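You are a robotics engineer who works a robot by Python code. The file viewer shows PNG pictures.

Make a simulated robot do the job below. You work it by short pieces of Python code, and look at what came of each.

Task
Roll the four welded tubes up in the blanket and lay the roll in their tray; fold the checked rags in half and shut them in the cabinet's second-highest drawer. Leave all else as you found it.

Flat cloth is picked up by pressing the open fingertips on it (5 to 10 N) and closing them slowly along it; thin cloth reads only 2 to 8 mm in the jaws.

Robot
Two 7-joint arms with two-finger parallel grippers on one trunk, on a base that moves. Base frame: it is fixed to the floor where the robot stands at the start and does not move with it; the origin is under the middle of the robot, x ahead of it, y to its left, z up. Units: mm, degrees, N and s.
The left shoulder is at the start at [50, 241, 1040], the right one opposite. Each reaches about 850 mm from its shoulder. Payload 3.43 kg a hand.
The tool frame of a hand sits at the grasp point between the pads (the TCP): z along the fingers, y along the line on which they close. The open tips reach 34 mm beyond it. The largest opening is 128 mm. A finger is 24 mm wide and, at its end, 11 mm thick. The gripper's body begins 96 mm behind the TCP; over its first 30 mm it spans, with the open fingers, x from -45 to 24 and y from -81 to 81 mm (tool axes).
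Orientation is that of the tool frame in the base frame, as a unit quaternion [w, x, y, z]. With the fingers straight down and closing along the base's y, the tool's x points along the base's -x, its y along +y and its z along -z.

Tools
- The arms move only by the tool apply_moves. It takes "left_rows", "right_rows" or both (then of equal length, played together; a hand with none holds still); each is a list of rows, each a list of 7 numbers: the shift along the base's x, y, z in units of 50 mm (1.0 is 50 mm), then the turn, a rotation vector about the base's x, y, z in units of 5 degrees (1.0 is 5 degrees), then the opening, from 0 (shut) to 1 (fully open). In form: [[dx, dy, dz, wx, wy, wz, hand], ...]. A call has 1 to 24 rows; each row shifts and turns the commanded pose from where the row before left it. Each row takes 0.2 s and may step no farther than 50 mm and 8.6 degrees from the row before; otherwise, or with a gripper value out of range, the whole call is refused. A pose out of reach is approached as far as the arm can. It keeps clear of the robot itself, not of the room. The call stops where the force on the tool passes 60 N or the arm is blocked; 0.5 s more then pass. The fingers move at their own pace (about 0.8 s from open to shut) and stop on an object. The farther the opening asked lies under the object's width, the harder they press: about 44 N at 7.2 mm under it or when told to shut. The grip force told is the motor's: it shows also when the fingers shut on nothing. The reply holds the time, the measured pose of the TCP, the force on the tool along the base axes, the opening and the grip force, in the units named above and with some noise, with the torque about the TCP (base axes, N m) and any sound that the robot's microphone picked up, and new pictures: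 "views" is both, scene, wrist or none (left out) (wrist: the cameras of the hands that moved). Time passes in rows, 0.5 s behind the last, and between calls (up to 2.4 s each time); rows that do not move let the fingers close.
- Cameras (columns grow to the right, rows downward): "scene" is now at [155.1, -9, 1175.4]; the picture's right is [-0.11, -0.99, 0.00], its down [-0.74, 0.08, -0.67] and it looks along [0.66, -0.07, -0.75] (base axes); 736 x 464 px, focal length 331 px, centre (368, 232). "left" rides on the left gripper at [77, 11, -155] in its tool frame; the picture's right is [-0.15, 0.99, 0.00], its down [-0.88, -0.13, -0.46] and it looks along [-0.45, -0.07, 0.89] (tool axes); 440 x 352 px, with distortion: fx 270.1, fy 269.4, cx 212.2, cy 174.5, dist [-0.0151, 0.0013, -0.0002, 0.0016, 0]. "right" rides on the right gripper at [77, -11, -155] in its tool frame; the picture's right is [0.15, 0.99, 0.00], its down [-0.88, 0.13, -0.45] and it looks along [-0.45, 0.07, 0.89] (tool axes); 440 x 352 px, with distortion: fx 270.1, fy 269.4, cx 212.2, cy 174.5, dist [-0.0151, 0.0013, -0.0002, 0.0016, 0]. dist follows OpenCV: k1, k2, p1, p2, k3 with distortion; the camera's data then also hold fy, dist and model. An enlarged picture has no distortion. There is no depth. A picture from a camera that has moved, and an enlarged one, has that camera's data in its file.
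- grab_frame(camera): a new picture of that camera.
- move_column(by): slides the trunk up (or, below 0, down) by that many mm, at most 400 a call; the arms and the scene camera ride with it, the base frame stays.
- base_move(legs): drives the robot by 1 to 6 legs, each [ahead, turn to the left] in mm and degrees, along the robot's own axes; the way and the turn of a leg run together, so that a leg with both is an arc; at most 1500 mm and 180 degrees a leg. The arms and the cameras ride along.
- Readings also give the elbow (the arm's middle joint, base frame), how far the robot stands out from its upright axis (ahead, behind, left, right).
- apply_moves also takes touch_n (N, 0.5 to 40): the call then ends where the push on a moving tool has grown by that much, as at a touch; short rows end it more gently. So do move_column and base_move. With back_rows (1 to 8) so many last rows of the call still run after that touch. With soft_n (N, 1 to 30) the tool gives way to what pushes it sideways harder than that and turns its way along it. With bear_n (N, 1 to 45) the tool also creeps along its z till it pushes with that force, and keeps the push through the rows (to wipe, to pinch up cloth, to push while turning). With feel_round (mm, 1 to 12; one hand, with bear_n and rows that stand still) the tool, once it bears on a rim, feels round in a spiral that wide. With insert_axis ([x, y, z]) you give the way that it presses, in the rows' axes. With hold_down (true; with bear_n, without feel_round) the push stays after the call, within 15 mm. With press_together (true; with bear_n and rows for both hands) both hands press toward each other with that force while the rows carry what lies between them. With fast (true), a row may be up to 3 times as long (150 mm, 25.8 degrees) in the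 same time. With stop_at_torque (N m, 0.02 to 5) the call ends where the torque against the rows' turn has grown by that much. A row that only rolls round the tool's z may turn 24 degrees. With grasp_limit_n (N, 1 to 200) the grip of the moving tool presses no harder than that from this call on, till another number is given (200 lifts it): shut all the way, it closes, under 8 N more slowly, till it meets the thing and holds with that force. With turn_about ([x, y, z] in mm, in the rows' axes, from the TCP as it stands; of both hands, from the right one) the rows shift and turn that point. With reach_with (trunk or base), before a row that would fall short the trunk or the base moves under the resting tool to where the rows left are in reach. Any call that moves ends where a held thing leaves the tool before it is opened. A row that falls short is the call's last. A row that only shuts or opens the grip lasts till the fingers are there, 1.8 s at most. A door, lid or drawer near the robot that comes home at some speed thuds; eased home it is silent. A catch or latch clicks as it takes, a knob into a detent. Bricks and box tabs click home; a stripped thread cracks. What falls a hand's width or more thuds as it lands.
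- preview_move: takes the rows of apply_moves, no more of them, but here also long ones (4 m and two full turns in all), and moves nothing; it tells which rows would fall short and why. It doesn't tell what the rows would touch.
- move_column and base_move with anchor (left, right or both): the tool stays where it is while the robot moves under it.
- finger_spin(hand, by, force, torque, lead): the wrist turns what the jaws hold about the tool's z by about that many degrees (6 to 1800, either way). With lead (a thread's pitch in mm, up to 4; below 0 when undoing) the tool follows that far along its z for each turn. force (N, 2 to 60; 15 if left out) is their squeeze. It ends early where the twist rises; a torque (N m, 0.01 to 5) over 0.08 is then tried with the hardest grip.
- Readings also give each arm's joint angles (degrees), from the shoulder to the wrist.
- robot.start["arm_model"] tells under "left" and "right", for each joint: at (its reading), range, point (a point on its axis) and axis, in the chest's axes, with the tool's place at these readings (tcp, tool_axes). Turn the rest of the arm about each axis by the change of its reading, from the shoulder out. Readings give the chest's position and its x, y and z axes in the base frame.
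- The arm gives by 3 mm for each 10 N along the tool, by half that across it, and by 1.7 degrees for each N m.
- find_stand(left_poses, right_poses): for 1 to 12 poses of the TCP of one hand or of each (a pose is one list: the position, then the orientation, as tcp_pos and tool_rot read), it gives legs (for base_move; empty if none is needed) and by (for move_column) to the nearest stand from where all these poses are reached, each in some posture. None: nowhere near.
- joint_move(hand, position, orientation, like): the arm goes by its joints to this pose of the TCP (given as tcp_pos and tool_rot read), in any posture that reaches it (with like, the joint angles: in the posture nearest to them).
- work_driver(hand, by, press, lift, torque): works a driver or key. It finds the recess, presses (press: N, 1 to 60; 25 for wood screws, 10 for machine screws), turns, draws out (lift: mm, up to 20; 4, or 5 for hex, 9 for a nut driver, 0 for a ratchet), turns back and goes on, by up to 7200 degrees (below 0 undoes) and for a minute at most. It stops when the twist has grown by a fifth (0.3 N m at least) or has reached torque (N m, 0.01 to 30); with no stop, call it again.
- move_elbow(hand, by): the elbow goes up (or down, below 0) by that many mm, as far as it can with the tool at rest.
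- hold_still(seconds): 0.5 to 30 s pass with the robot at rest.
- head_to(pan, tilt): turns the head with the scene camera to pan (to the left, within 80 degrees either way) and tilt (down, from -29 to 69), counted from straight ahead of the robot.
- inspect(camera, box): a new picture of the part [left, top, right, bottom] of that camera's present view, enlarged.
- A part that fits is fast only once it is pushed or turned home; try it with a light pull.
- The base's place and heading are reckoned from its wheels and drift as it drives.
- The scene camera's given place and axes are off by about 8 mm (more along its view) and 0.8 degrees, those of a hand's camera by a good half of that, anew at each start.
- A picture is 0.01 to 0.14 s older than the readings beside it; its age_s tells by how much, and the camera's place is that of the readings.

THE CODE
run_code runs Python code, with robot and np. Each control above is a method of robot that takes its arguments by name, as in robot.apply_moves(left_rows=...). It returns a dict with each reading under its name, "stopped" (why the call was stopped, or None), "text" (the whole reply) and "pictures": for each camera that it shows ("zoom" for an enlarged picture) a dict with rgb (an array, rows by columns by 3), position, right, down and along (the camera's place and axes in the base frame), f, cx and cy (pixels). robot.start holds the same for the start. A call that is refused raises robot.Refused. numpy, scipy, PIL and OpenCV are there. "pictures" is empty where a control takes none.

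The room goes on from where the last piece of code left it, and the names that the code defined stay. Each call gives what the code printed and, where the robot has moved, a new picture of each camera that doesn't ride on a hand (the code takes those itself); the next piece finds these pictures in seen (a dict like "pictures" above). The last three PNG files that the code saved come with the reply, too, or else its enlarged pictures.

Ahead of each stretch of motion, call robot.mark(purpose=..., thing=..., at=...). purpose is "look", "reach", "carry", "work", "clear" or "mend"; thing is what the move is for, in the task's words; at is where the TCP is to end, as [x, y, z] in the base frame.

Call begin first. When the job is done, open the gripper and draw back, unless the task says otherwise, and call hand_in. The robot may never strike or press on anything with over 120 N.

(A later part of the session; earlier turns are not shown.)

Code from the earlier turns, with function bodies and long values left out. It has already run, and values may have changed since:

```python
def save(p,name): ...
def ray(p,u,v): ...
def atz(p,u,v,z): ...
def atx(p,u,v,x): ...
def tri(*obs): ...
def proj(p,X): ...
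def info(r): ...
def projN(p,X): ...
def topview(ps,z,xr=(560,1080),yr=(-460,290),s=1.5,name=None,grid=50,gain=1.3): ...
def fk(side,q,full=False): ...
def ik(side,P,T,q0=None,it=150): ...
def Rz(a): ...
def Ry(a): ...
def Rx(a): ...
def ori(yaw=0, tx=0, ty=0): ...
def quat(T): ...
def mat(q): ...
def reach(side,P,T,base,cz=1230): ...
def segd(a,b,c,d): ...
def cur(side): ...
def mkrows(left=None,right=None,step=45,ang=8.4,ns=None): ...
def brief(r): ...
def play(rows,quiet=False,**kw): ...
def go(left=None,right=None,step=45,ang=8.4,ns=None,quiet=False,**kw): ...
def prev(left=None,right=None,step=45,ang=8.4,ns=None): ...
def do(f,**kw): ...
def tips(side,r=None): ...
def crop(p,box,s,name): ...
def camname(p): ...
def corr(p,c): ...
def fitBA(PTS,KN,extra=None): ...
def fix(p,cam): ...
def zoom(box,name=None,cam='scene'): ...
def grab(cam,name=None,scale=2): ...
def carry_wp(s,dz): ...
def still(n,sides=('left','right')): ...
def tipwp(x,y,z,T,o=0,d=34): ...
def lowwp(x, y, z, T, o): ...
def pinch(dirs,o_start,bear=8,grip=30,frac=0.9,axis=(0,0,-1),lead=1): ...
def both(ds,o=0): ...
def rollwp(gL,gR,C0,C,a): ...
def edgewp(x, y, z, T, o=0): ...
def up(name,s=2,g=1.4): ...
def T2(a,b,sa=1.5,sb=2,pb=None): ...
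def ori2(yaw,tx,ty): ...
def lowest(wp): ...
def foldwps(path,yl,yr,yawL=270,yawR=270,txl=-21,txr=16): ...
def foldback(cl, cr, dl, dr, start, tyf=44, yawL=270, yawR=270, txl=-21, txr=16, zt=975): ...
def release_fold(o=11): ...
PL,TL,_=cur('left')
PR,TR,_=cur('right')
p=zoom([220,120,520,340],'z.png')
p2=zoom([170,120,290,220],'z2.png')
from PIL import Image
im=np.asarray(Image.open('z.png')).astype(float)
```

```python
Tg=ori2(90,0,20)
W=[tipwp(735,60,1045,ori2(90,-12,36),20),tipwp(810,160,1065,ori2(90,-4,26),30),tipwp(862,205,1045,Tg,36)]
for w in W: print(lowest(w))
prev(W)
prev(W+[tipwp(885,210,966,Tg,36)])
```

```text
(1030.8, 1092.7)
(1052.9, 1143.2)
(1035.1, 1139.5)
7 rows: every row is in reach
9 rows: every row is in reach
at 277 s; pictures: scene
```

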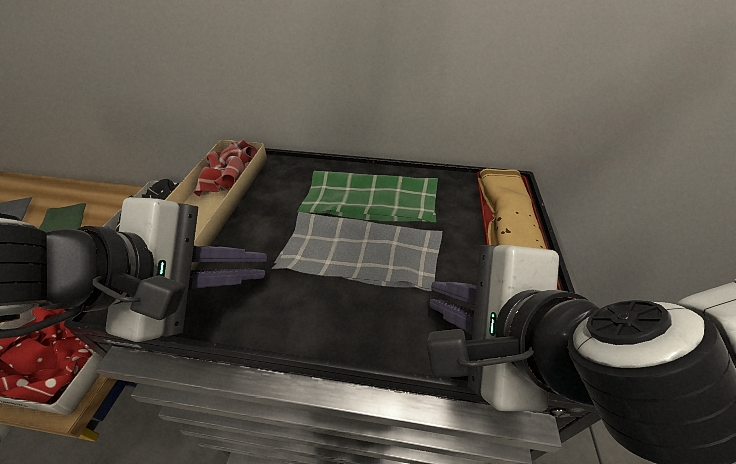

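```python
robot.mark(purpose="reach",thing="checked rags",at=[875.,210.,998.])
r=go(W)
B=zoom([130,60,350,236],'l.png','left'); up('l.png',1.5,1.3)
pl=grab('left','l2.png')
```

```text
t=279.4 stop=None
 L P=[850.2, 205.1, 1076.6] z=[ 0.34 -0.   -0.94] x=[-0. -1.  0.] F=[-1.4, 1.4, 0.0] open=36.0 grip=0.2 q=[109, 51, -107, 79, -86, 71, -65]
 R P=[670.9, -236.0, 1021.5] z=[ 0.64  0.28 -0.72] x=[-0.18  0.96  0.21] F=[-0.3, -1.9, 0.0] open=10.7 grip=0.0 q=[115, 33, -124, 143, -142, 66, 34]
 base [259.2, -174.3, 3.1] chest z 1230
 >> left joints allow a turn about the tool's z of: [100.0, -240.0]
 >> stops so far: 1
at 279 s; pictures: scene, l.png, l2.png
```

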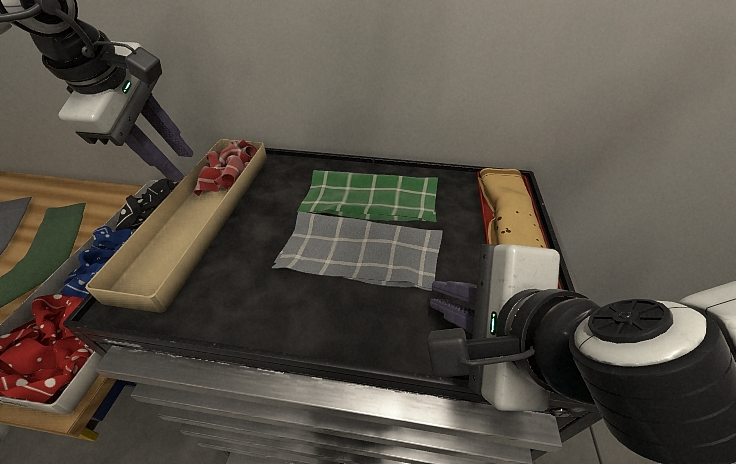

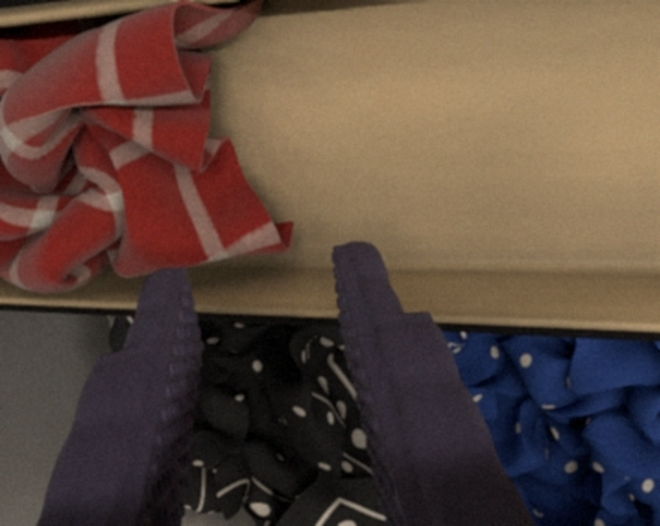

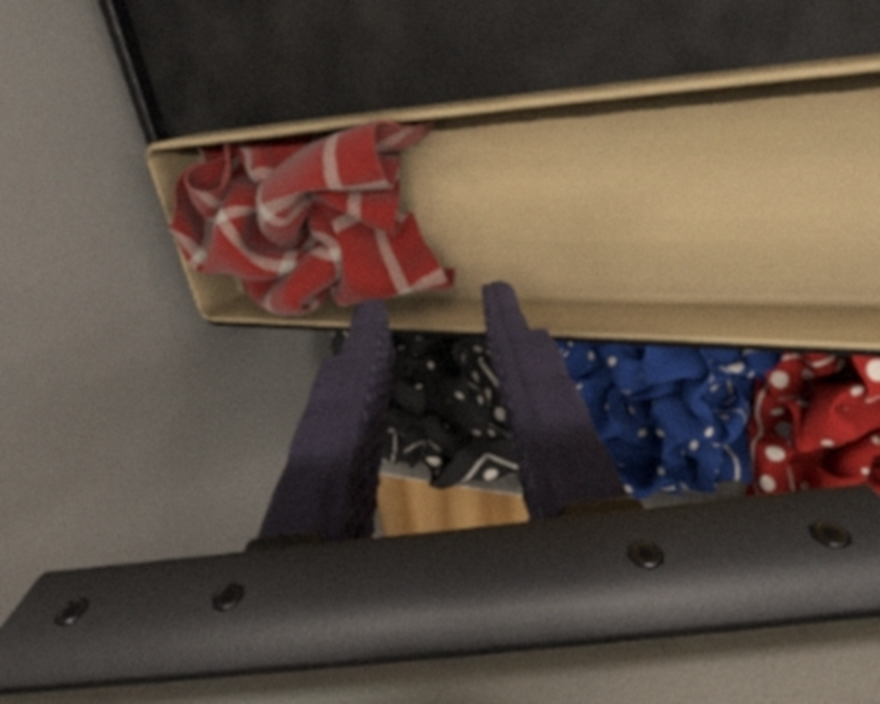

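```python
print('corner',T2((152,387),(293,222),1,1.5))
print('curl edge',T2((95,340),(287,246),1,1.5))
print('stripe cross',T2((148,212),(215,255),1,1.5))
print('edge fold r',T2((362,332),(231,141),1,1.5))
print('edge fold2',T2((305,222),(200,170),1,1.5))
for q in [(430,125),(385,125),(400,150)]: print(q,np.round(atz(pl,q[0]/2,q[1]/2,965)),np.round(atz(pl,q[0]/2,q[1]/2,985)))
for q in [(500,305),(700,312)]: print('floor left edge',np.round(atz(pl,q[0]/2,q[1]/2,963)))
for q in [(450,335),(700,345),(450,110),(700,80)]: print('rim',np.round(atz(pl,q[0]/2,q[1]/2,1000)))
B2=zoom([160,40,260,120],'l.png','left'); up('l.png',2,1.3)
B3=zoom([170,100,250,164],'l2.png','left'); up('l2.png',2,1.3)
```

```text
corner (array([883.3, 214.6, 960.1]), [0.8, 0.8])
curl edge (array([882.3, 219.9, 971.3]), [0.1, 0.1])
stripe cross (array([905.5, 218.1, 982.4]), [0.6, 0.6])
edge fold r (array([902.3, 183.7, 960.8]), [1.1, 1.1])
edge fold2 (array([904.6, 187.4, 983.8]), [0.5, 0.5])
(430, 125) [884. 143. 965.] [877. 141. 985.]
(385, 125) [907. 140. 965.] [898. 138. 985.]
(400, 150) [901. 152. 965.] [893. 150. 985.]
floor left edge [860. 236. 963.]
floor left edge [764. 239. 963.]
rim [ 876.  235. 1000.]
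rim [ 767.  237. 1000.]
rim [ 862.  135. 1000.]
rim [ 774.  137. 1000.]
at 279 s; pictures: l.png, l2.png
```

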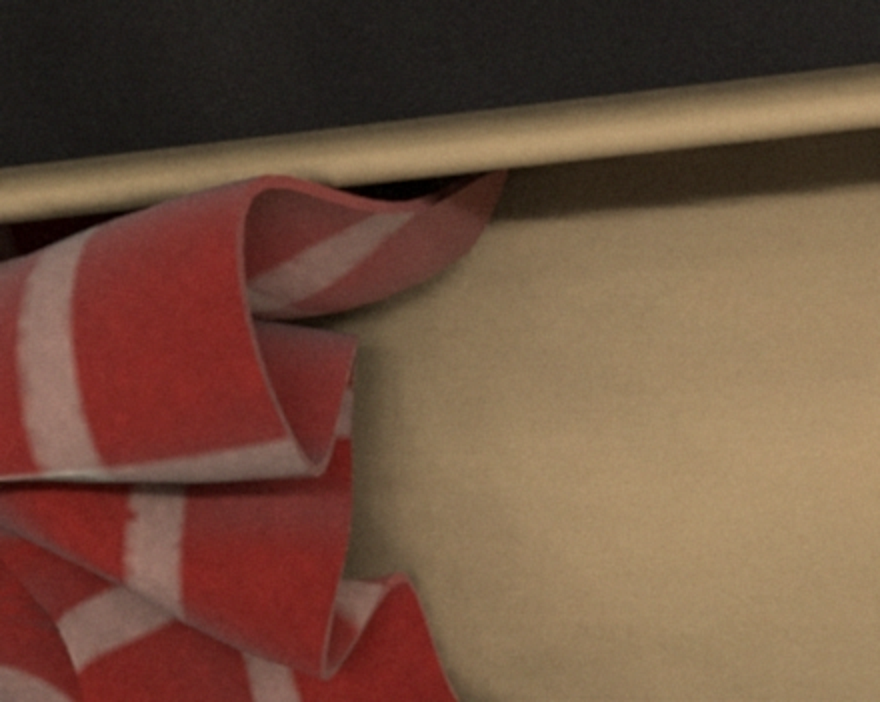

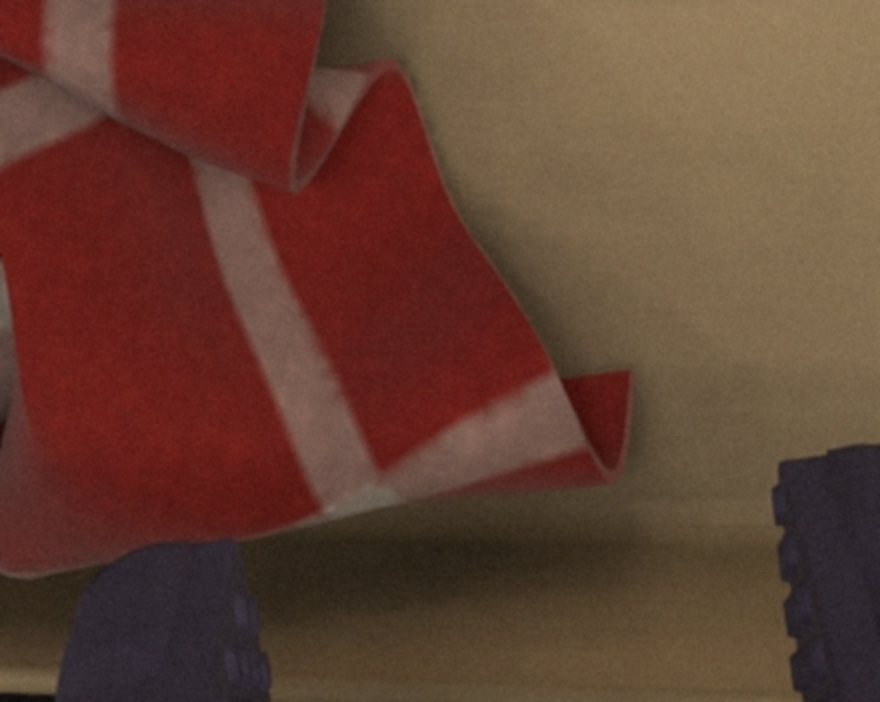

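```python
d=np.array([np.cos(np.radians(10)),np.sin(np.radians(10)),0])
for tx,ty in [(0,0),(2,2),(3,3),(3,5),(0,6)]:
    T=ori2(100,tx,ty); c=np.array([877,210,0])+12*d
    print(tx,ty,np.round(T[:,1],2),end=' ')
    prev([tipwp(c[0],c[1],1000,T,24),tipwp(c[0],c[1],962,T,24)])
```

```text
0 0 [-0.98 -0.17  0.  ] 4 rows: every row is in reach
2 2 [-0.98 -0.17 -0.04] 4 rows: every row is in reach
3 3 [-0.98 -0.17 -0.06] 4 rows: every row is in reach
3 5 [-0.98 -0.17 -0.09] 4 rows: every row is in reach
0 6 [-0.98 -0.17 -0.1 ] 4 rows: every row is in reach
at 279 s; pictures: scene
```

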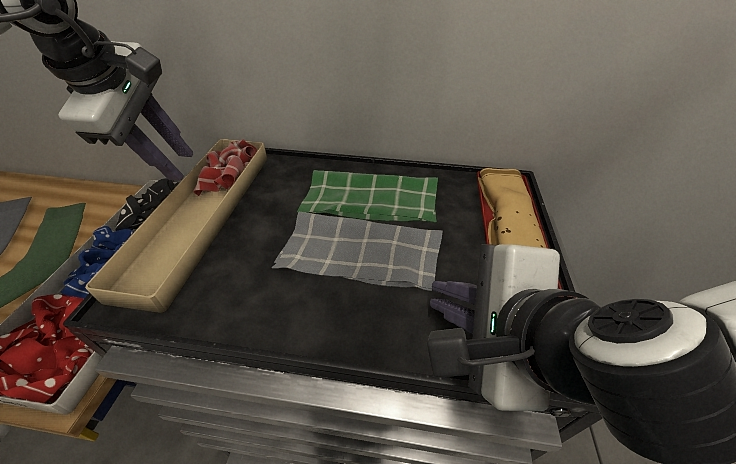

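```python
T=ori2(100,1,2); c=np.array([877,210,0])+12*d
r=go([tipwp(c[0]-3,c[1]-1,1012,T,24),tipwp(c[0],c[1],990,T,24)],step=[30,15])
B3=zoom([160,100,280,196],'l2.png','left'); up('l2.png',2,1.3)
A2=zoom([170,140,260,197],'z.png'); up('z.png',1.2,1.5)
```

```text
t=281.0 stop=None
 L P=[887.3, 211.1, 1024.1] z=[ 0.04  0.03 -1.  ] x=[ 0.18 -0.98 -0.02] F=[-0.3, -0.6, 1.6] open=24.1 grip=0.1 q=[97, 25, -106, 32, -76, 86, -77]
 R P=[670.8, -236.0, 1021.6] z=[ 0.64  0.28 -0.72] x=[-0.18  0.96  0.21] F=[1.0, -0.7, 1.0] open=10.7 grip=0.2 q=[115, 33, -124, 143, -142, 66, 34]
 base [259.2, -174.3, 3.1] chest z 1230
 >> left joints allow a turn about the tool's z of: [90.0, -250.0]
 >> stops so far: 1
at 281 s; pictures: scene, l2.png, z.png
```

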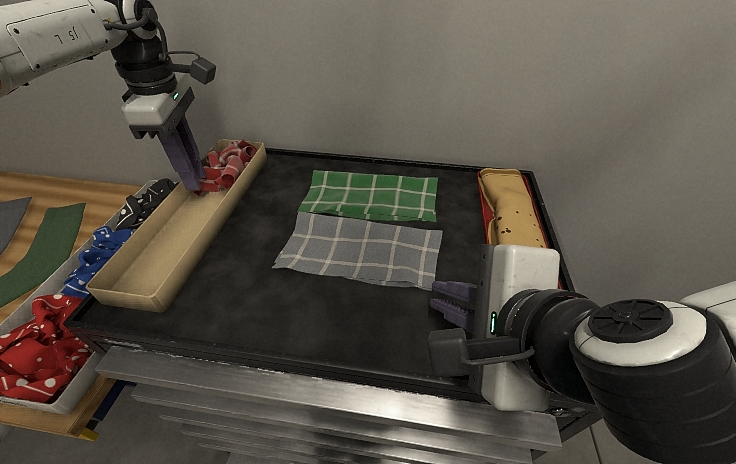

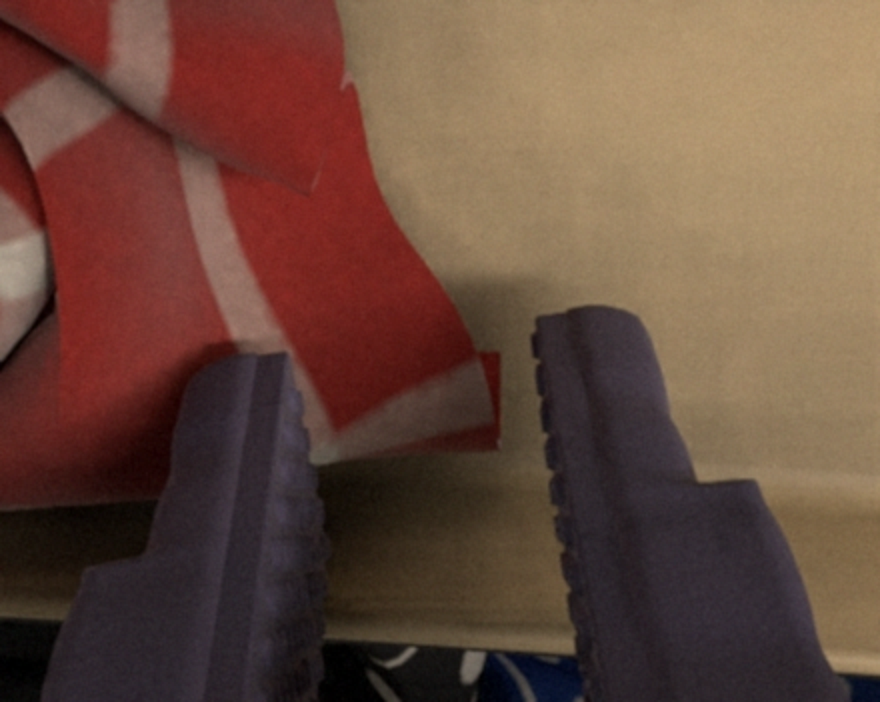

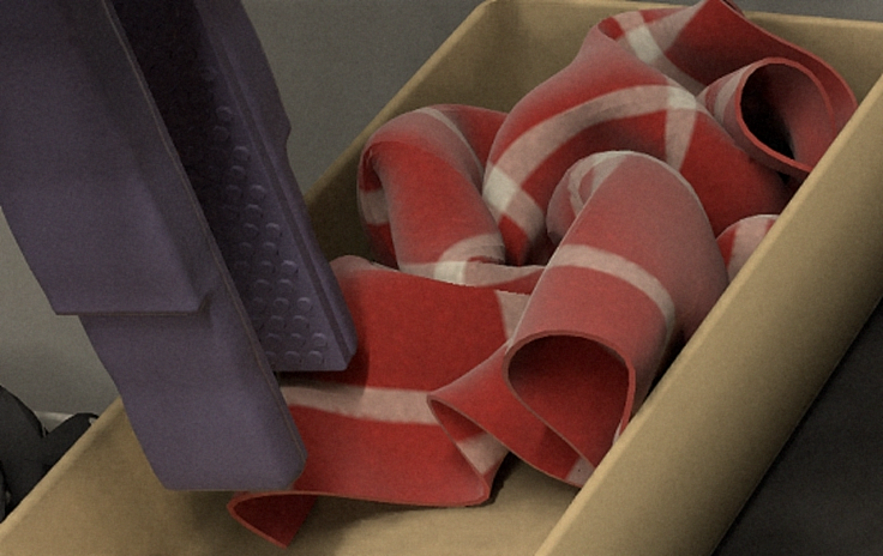

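```python
r=go([tipwp(c[0]-1,c[1]+2,965,T,24)],step=10,quiet=True,touch_n=8)
print(r['stopped'],cur('left')[0])
robot.mark(purpose="work",thing="checked rags",at=[879.,212.,996.])
r=pinch({'left':-d},24,bear=7,lead=2)
B3=zoom([160,100,280,196],'l2.png','left'); up('l2.png',2,1.3)
A2=zoom([170,150,260,207],'z.png'); up('z.png',1.2,1.5)
```

```text
None [887.  213.3 999.3]
t=284.9 stop=None
 L P=[879.6, 212.3, 1000.1] z=[ 0.05  0.01 -1.  ] x=[ 0.17 -0.99 -0.01] F=[0.1, 2.1, 6.7] open=1.9 grip=26.5 q=[96, 29, -106, 38, -76, 83, -74]
 R P=[670.3, -236.3, 1021.7] z=[ 0.64  0.28 -0.71] x=[-0.18  0.96  0.21] F=[0.8, -0.6, 1.4] open=10.7 grip=0.1 q=[115, 33, -124, 143, -142, 66, 34]
 base [259.2, -174.3, 3.1] chest z 1230
 >> left joints allow a turn about the tool's z of: [90.0, -250.0]
 >> stops so far: 1
at 285 s; pictures: scene, l2.png, z.png
```

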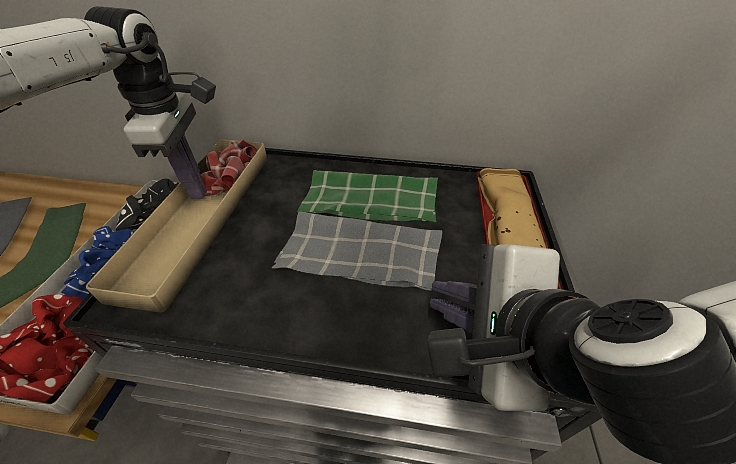

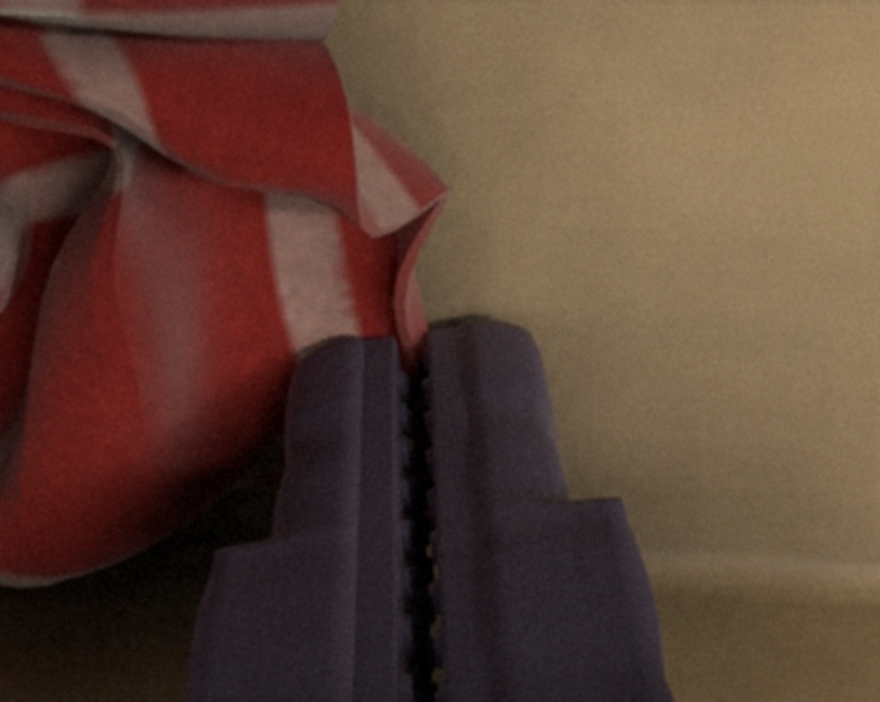

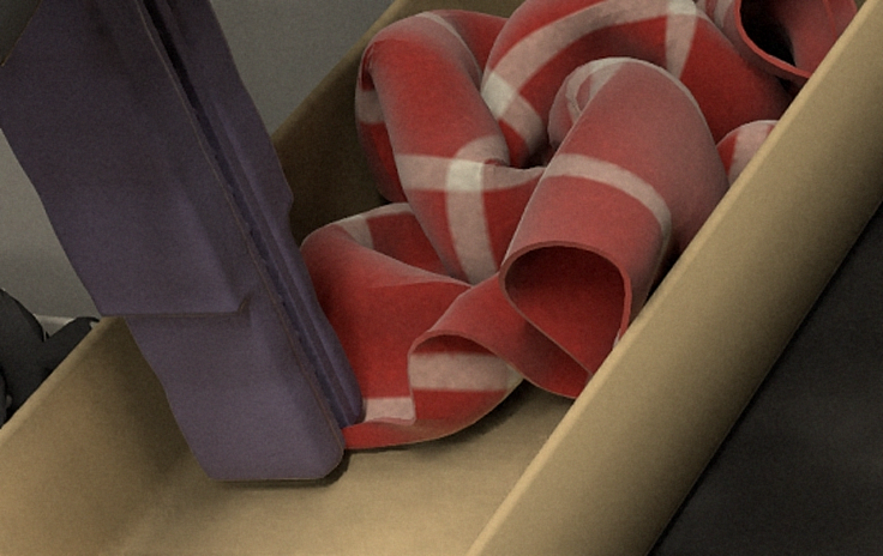

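```python
W=[tipwp(876,208,1010,ori2(98,-4,7),0),tipwp(862,198,1100,ori2(95,-15,17),0),tipwp(840,185,1210,ori2(90,-30,24),0),tipwp(805,160,1320,ori2(90,-42,24),0),tipwp(765,70,1358,ori2(90,-54,12),0),tipwp(735,-70,1355,ori(90,-60),0)]
prev(W,step=[25,35,40,40,40,40])
```

```text
18 rows: every row is in reach
at 285 s; pictures: scene
```

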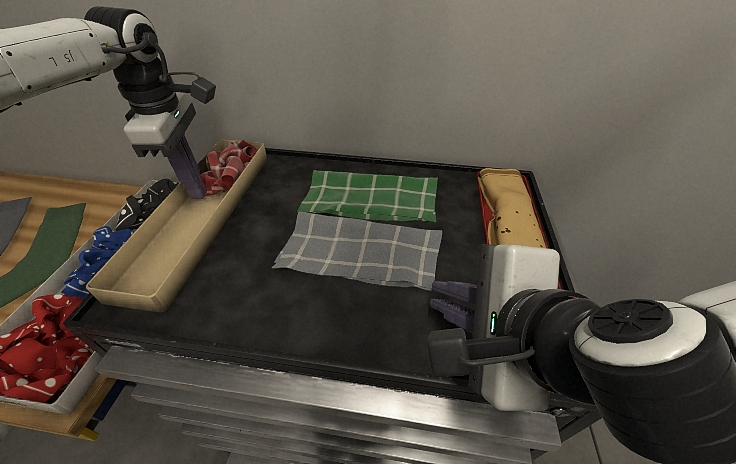

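```python
robot.mark(purpose="carry",thing="checked rags",at=[float(x) for x in W[-1][0]])
r=go(W,step=[25,35,40,40,40,40])
p=grab('scene','s.png')
```

```text
t=289.1 stop=None
 L P=[734.7, -41.0, 1367.7] z=[-0.01 -0.87 -0.5 ] x=[-0.01 -0.5   0.87] F=[-1.4, 1.7, 0.7] open=1.9 grip=26.5 q=[114, 43, -81, 72, -29, 82, -49]
 R P=[670.8, -235.8, 1021.6] z=[ 0.64  0.28 -0.72] x=[-0.18  0.96  0.21] F=[1.8, -0.7, -1.1] open=10.7 grip=0.1 q=[115, 33, -124, 143, -142, 66, 34]
 base [259.2, -174.3, 3.1] chest z 1231
 >> left joints allow a turn about the tool's z of: [130.0, -250.0]
 >> stops so far: 1
at 290 s; pictures: scene, s.png
```

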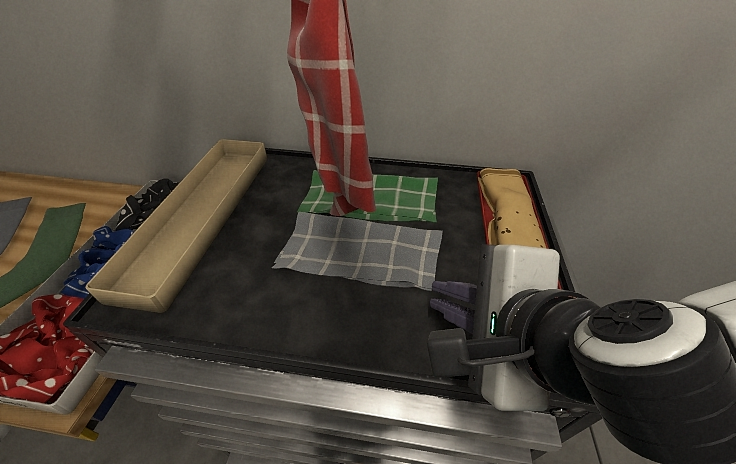

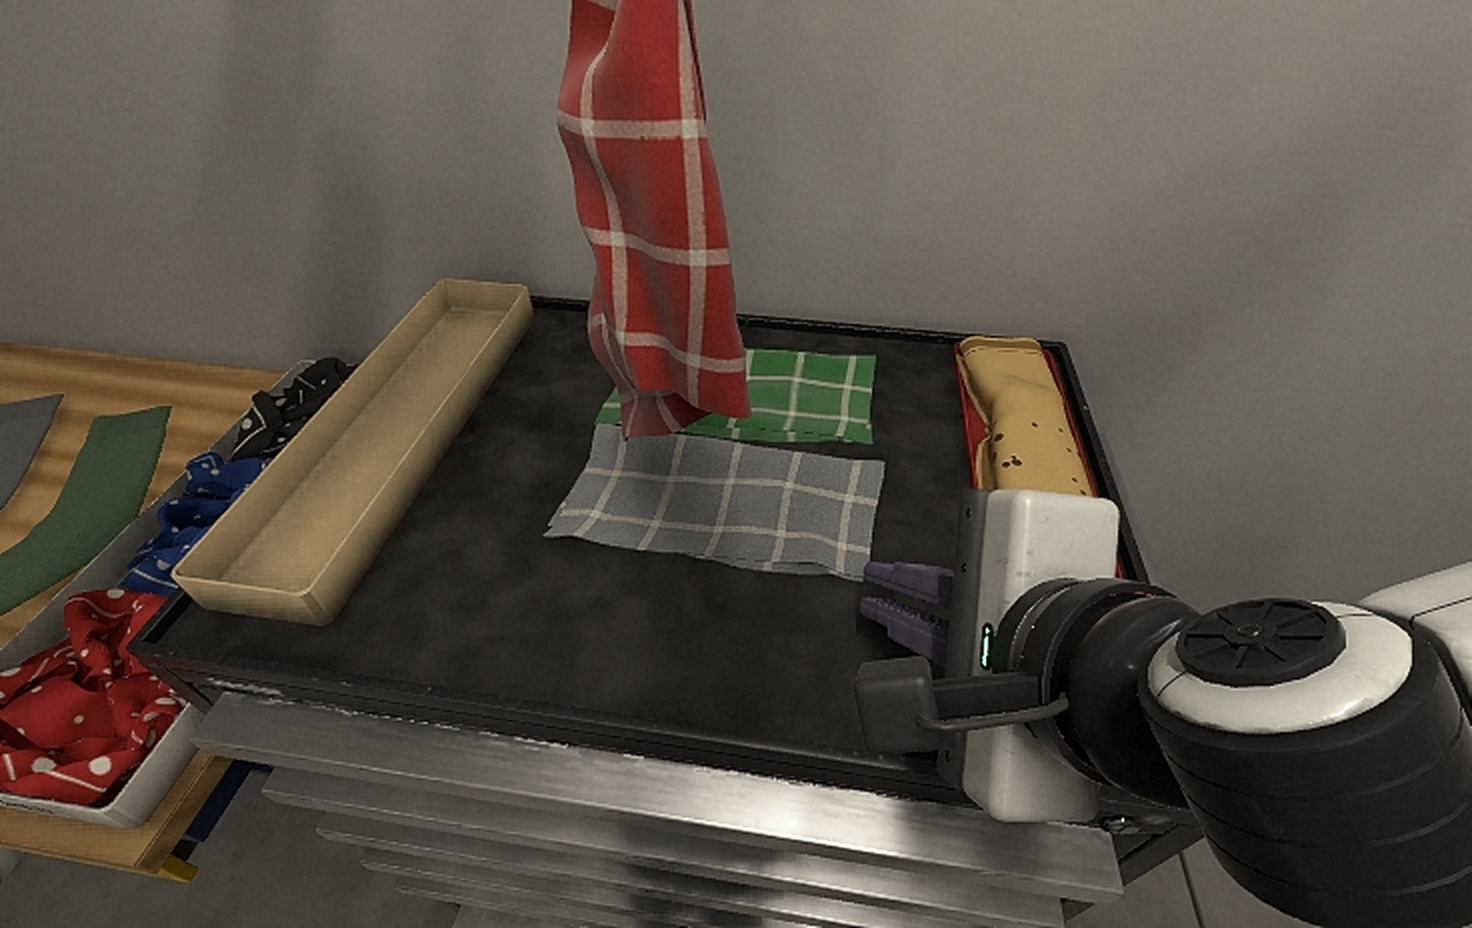

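```python
A=zoom([270,110,420,230],'z.png'); up('z.png',1.5,1.3)
p=grab('scene')
for z in (1100,1115,1130,1145): 
    X=atz(p,374,208,z); print(z,np.round(X),round(np.linalg.norm(X-[735,-70,1355])))
pl=grab('left','l.png')
```

```text
1100 [ 735. -133. 1100.] 263
1115 [ 718. -135. 1115.] 249
1130 [ 701. -137. 1130.] 237
1145 [ 684. -138. 1145.] 227
at 294 s; pictures: z.png, l.png
```

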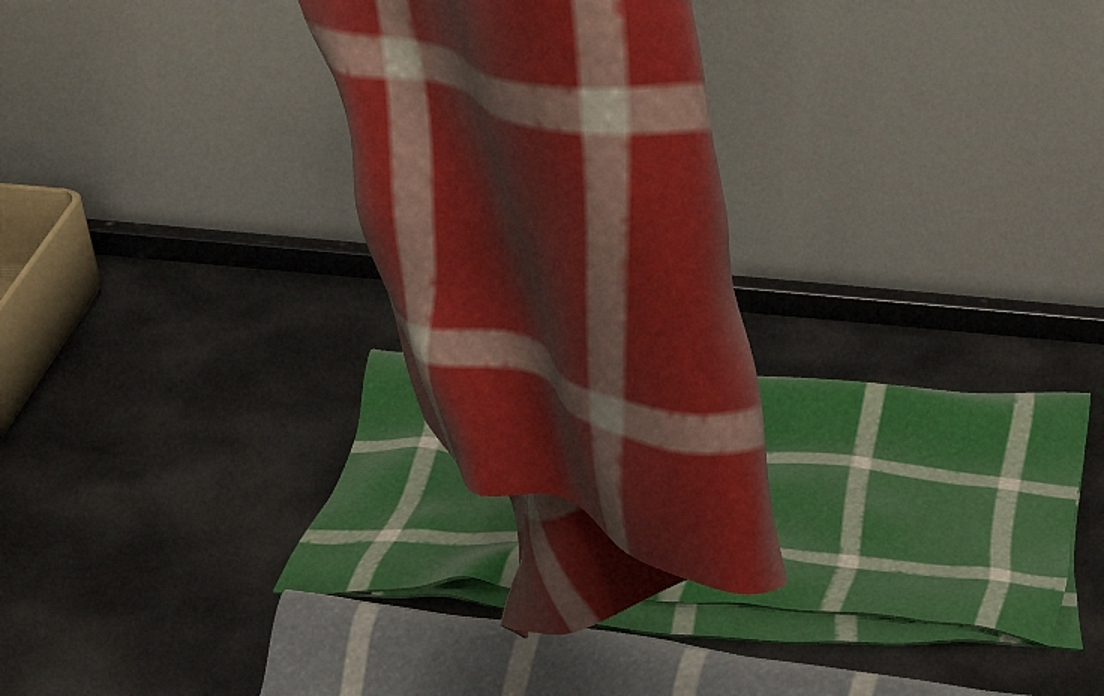

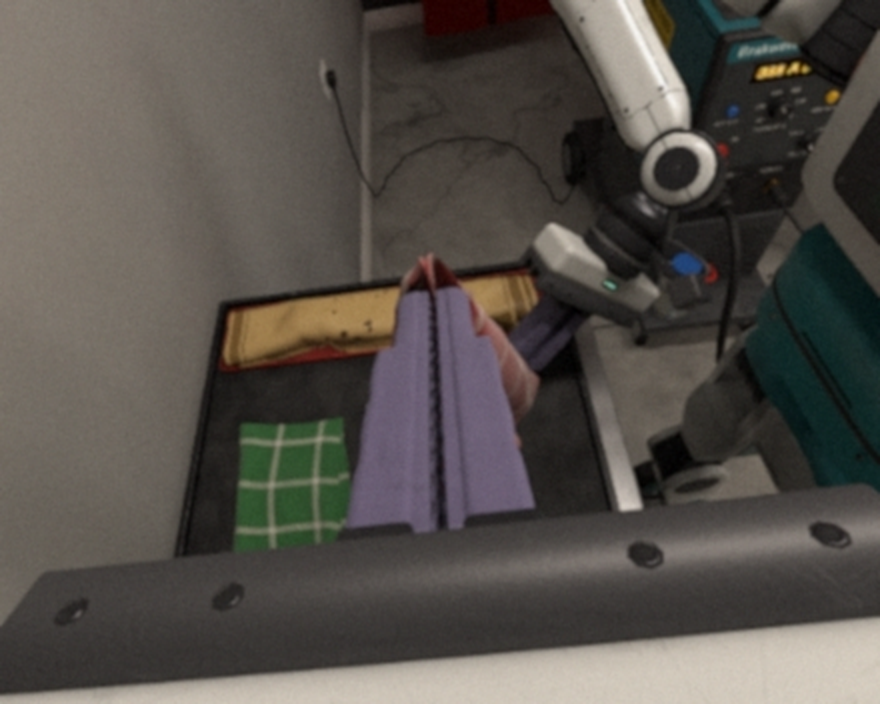

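```python
WR=[tipwp(712,-228,1060,ori2(270,35,30),25),tipwp(728,-205,1125,ori2(270,62,6),40)]
print([lowest(w) for w in WR]); prev(None,WR)
robot.mark(purpose="reach",thing="checked rags",at=[728.,-160.,1135.])
r=go(None,WR,step=35)
pr=grab('right','r.png')
```

```text
[(1042.8, 1089.4), (1112.1, 1106.5)]
8 rows: every row is in reach
t=298.6 stop=None
 L P=[734.4, -40.6, 1367.2] z=[-0.01 -0.87 -0.5 ] x=[-0.01 -0.5   0.87] F=[-1.1, 1.8, 2.3] open=1.9 grip=26.5 q=[114, 43, -81, 72, -29, 83, -49]
 R P=[726.6, -235.1, 1142.0] z=[ 0.05  0.88 -0.47] x=[-0.09  0.47  0.88] F=[-3.3, 0.7, 0.9] open=39.8 grip=0.2 q=[102, 59, -101, 108, -34, 42, -66]
 base [259.2, -174.3, 3.1] chest z 1230
 >> right joints allow a turn about the tool's z of: [270.0, -120.0]
 >> stops so far: 1
at 299 s; pictures: scene, r.png
```

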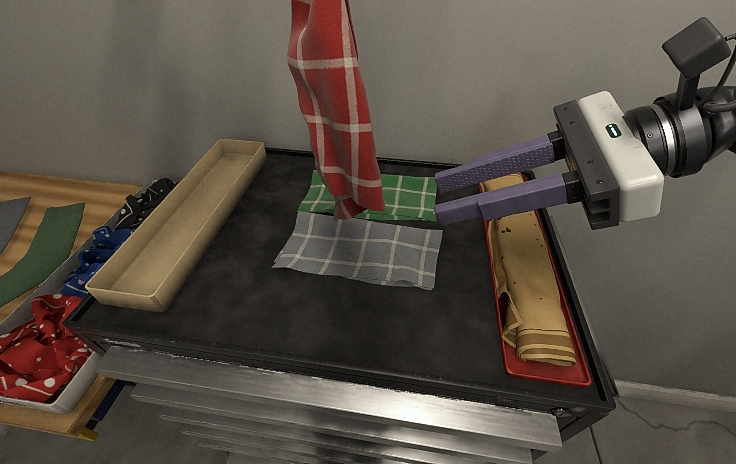

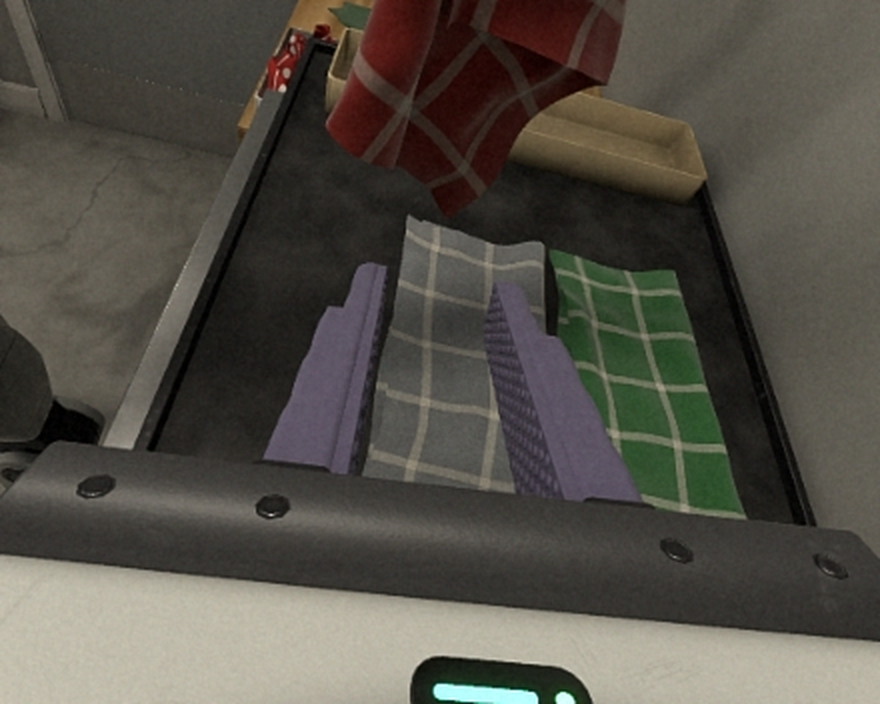

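```python
A=zoom([290,130,410,226],'z.png'); up('z.png',1.5,1.4)
B=zoom([150,0,320,136],'r.png','right'); up('r.png',2,1.6)
p=grab('scene','s.png')
```

```text
at 299 s; pictures: z.png, r.png, s.png
```

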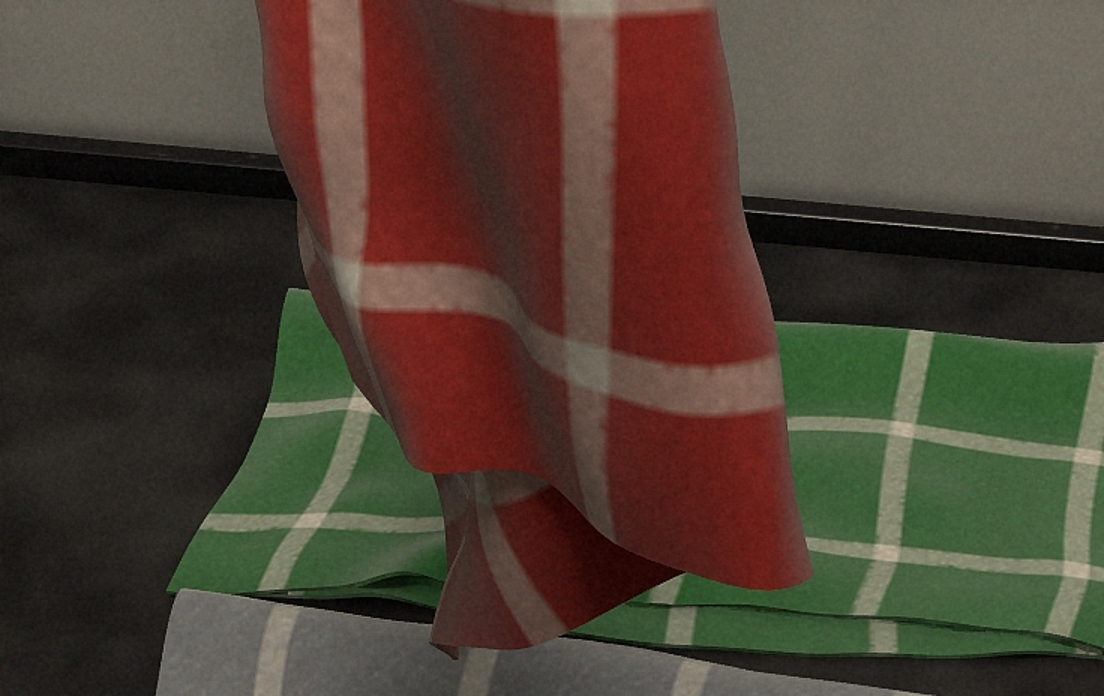

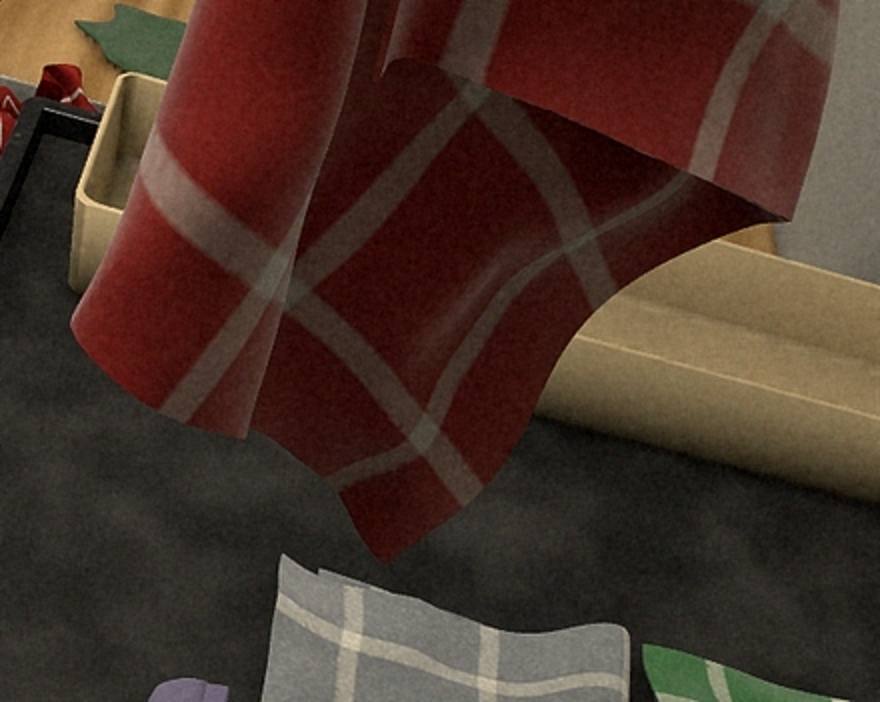

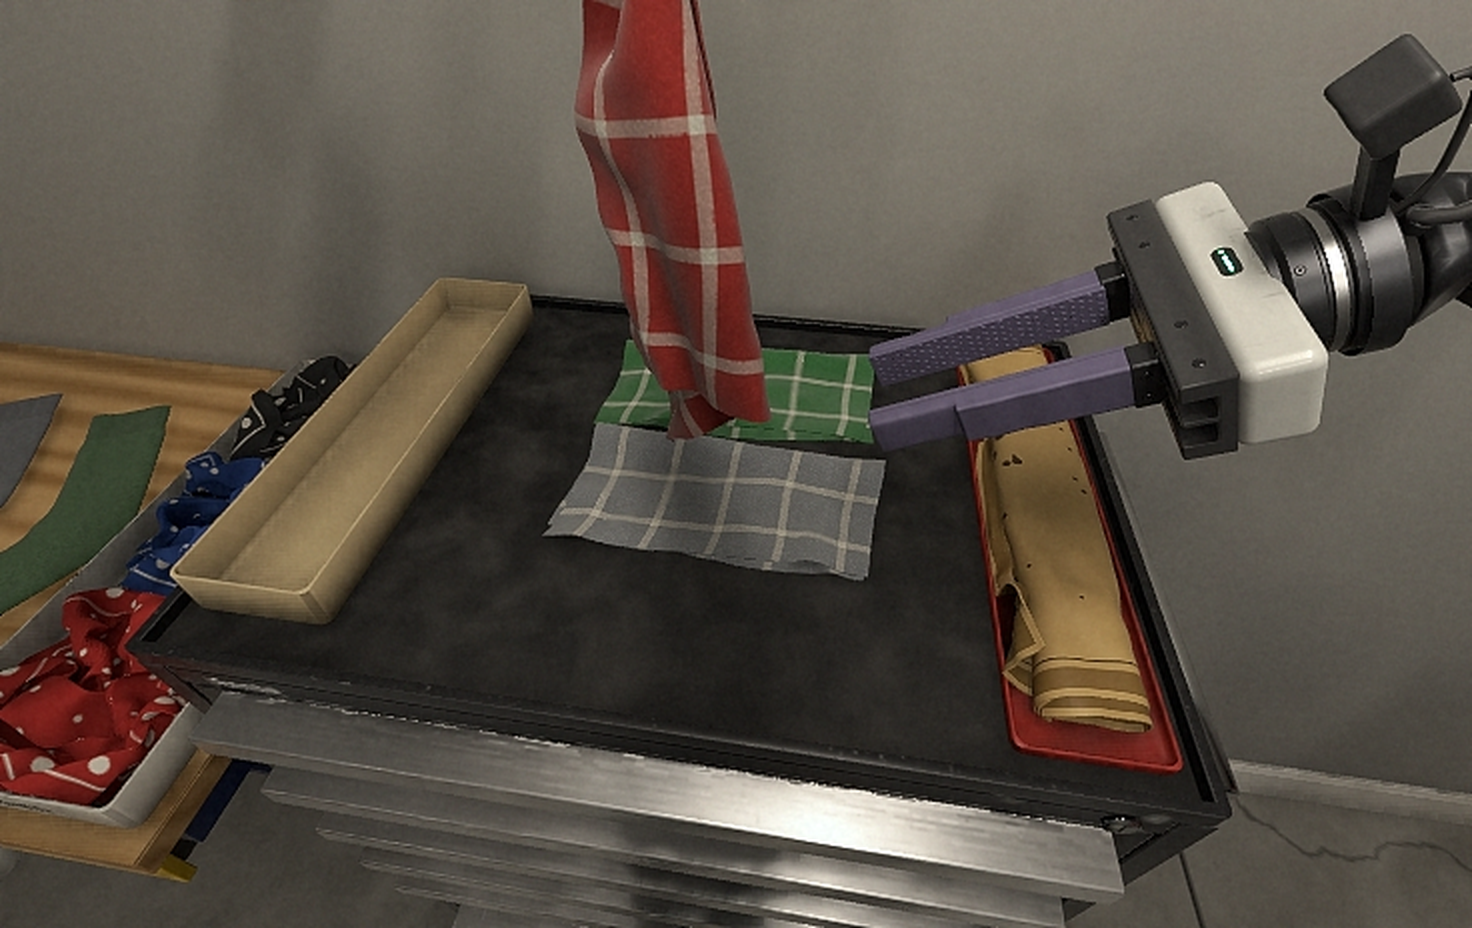

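```python
print('diag',T2((458,660),(385,562)))
def aty(p,u,v,y):
    o,dv=ray(p,u,v) if len(ray(p,u,v))==2 else (np.array(p['position']),ray(p,u,v))
    return o+dv*(y-o[1])/dv[1]
G=np.array([735,-70,1355])
for n,q in dict(nearC=(245,437),nearS=(175,415),nearSil=(72,325),nearX=(275,280),farC=(383,75),farS=(460,75),farS2=(690,175),farSil=(790,220)).items():
    print(n,[ (np.round(aty(B,q[0]/2,q[1]/2,y)).tolist(),round(np.linalg.norm(aty(B,q[0]/2,q[1]/2,y)-G))) for y in (-150,-135,-120,-105)])
for n,q in dict(sil=(812,578),s2=(615,540),x2=(590,380),silx=(780,380)).items():
    print(n,[ (np.round(atz(A,q[0]/1.5,q[1]/1.5,z)).tolist()) for z in (1100,1115,1130,1145)])
```

```text
diag (array([ 746.5,  -84. , 1060.7]), [0.1, 0.1])
nearC [([705.0, -150.0, 1137.0], 234), ([705.0, -135.0, 1126.0], 240), ([706.0, -120.0, 1114.0], 248), ([706.0, -105.0, 1103.0], 256)]
nearS [([693.0, -150.0, 1138.0], 235), ([692.0, -135.0, 1127.0], 241), ([692.0, -120.0, 1115.0], 249), ([692.0, -105.0, 1104.0], 257)]
nearSil [([675.0, -150.0, 1150.0], 228), ([673.0, -135.0, 1139.0], 233), ([672.0, -120.0, 1129.0], 240), ([670.0, -105.0, 1118.0], 248)]
nearX [([704.0, -150.0, 1166.0], 208), ([704.0, -135.0, 1156.0], 211), ([705.0, -120.0, 1147.0], 216), ([705.0, -105.0, 1138.0], 222)]
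farC [([712.0, -150.0, 1197.0], 178), ([713.0, -135.0, 1191.0], 178), ([714.0, -120.0, 1184.0], 180), ([715.0, -105.0, 1177.0], 182)]
farS [([721.0, -150.0, 1200.0], 175), ([723.0, -135.0, 1193.0], 175), ([725.0, -120.0, 1187.0], 176), ([727.0, -105.0, 1180.0], 178)]
farS2 [([755.0, -150.0, 1196.0], 179), ([760.0, -135.0, 1189.0], 180), ([764.0, -120.0, 1182.0], 182), ([769.0, -105.0, 1175.0], 186)]
farSil [([771.0, -150.0, 1194.0], 184), ([777.0, -135.0, 1187.0], 185), ([783.0, -120.0, 1180.0], 188), ([789.0, -105.0, 1173.0], 193)]
sil [[733.0, -148.0, 1100.0], [716.0, -149.0, 1115.0], [699.0, -149.0, 1130.0], [682.0, -150.0, 1145.0]]
s2 [[738.0, -115.0, 1100.0], [721.0, -117.0, 1115.0], [703.0, -120.0, 1130.0], [686.0, -123.0, 1145.0]]
x2 [[781.0, -104.0, 1100.0], [761.0, -107.0, 1115.0], [741.0, -110.0, 1130.0], [722.0, -114.0, 1145.0]]
silx [[786.0, -138.0, 1100.0], [765.0, -139.0, 1115.0], [745.0, -140.0, 1130.0], [725.0, -142.0, 1145.0]]
at 299 s; pictures: none, as the robot has not moved
```

```python
C=np.array([705,-143,1133.])
for a in (35,45,55,65):
  for tx in (62,72):
    T=Rz(a)@ori(270,tx); z=T[:,2]
    pre=C-45*z; g=C+10*z
    print(a,tx,np.round(z,2),end=' ')
    r=prev(None,[tipwp(*pre,T,34),tipwp(*g,T,34)])
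```

```text
35 62 [-0.51  0.72 -0.47] 7 rows: every row is in reach
35 72 [-0.55  0.78 -0.31] 7 rows: every row is in reach
45 62 [-0.62  0.62 -0.47] 8 rows: every row is in reach
45 72 [-0.67  0.67 -0.31] 8 rows: every row is in reach
55 62 [-0.72  0.51 -0.47] 9 rows: right hand would fall short: row 7 (row 7: joint 6 at its end (1 is at the shoulder); short by 6.0 mm and 4.0 degrees; another posture of the arm reaches the last pose; with reach_with the robot looks for a place from which the rows are in reach)
55 72 [-0.78  0.55 -0.31] 9 rows: right hand would fall short: row 7 (row 7: joint 6 at its end (1 is at the shoulder); short by 9.0 mm and 8.0 degrees; another posture of the arm reaches the last pose; with reach_with the robot looks for a place from which the rows are in reach)
65 62 [-0.8   0.37 -0.47] 10 rows: right hand would fall short: row 7, 8 (row 7: joint 6 at its end (1 is at the shoulder); short by 7.0 mm and 5.0 degrees; no clear posture reaches the last pose from here; it does with the base 100.0 mm ahead and 0.0 to the left; it does with the tool turned by [0.0, -12.0, -9.0] degrees about the base axes; with reach_with the robot looks for a place from which the rows are in reach)
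65 72 [-0.86  0.4  -0.31] 10 rows: right hand would fall short: row 7, 8 (row 7: joint 6 at its end (1 is at the shoulder); short by 10.0 mm and 9.0 degrees; no clear posture reaches the last pose from here; it does with the base 100.0 mm ahead and 0.0 to the left; it does with the tool turned by [8.0, -4.0, -29.0] degrees about the base axes; with reach_with the robot looks for a place from which the rows are in reach)
at 299 s; pictures: scene
```

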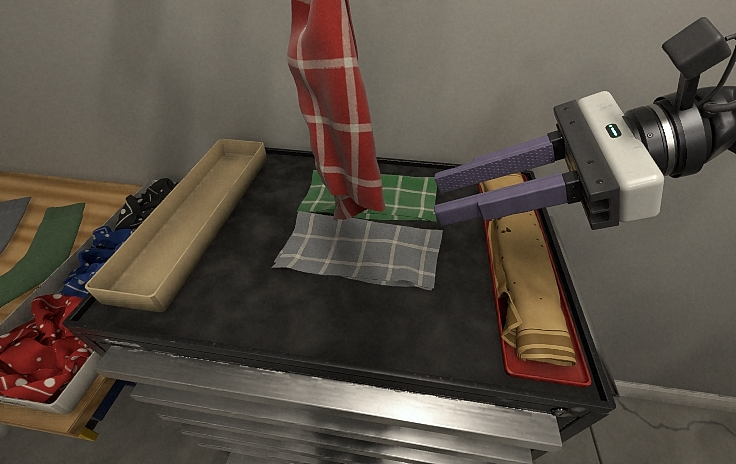

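```python
TR=Rz(45)@ori(270,64); z=TR[:,2]
pre=C+[0,0,6]-48*z
robot.mark(purpose="reach",thing="checked rags",at=[float(x) for x in C-24*z])
r=go(None,[tipwp(*pre,TR,30)],step=30)
A=zoom([320,140,440,236],'z.png'); up('z.png',1.5,1.4)
B=zoom([140,20,310,156],'r.png','right'); up('r.png',2,1.6)
```

```text
t=300.2 stop=None
 L P=[734.5, -40.7, 1367.1] z=[-0.01 -0.87 -0.5 ] x=[-0.01 -0.5   0.87] F=[-1.3, 1.2, 3.0] open=1.9 grip=26.8 q=[114, 43, -81, 72, -29, 83, -49]
 R P=[756.7, -194.8, 1174.5] z=[-0.64  0.63 -0.43] x=[-0.31  0.3   0.9 ] F=[-1.0, 0.8, 2.8] open=29.8 grip=0.0 q=[95, 15, -92, 39, -21, 108, -95]
 base [259.2, -174.3, 3.1] chest z 1230
 >> right joints allow a turn about the tool's z of: [280.0, -80.0]
 >> stops so far: 1
at 301 s; pictures: scene, z.png, r.png
```

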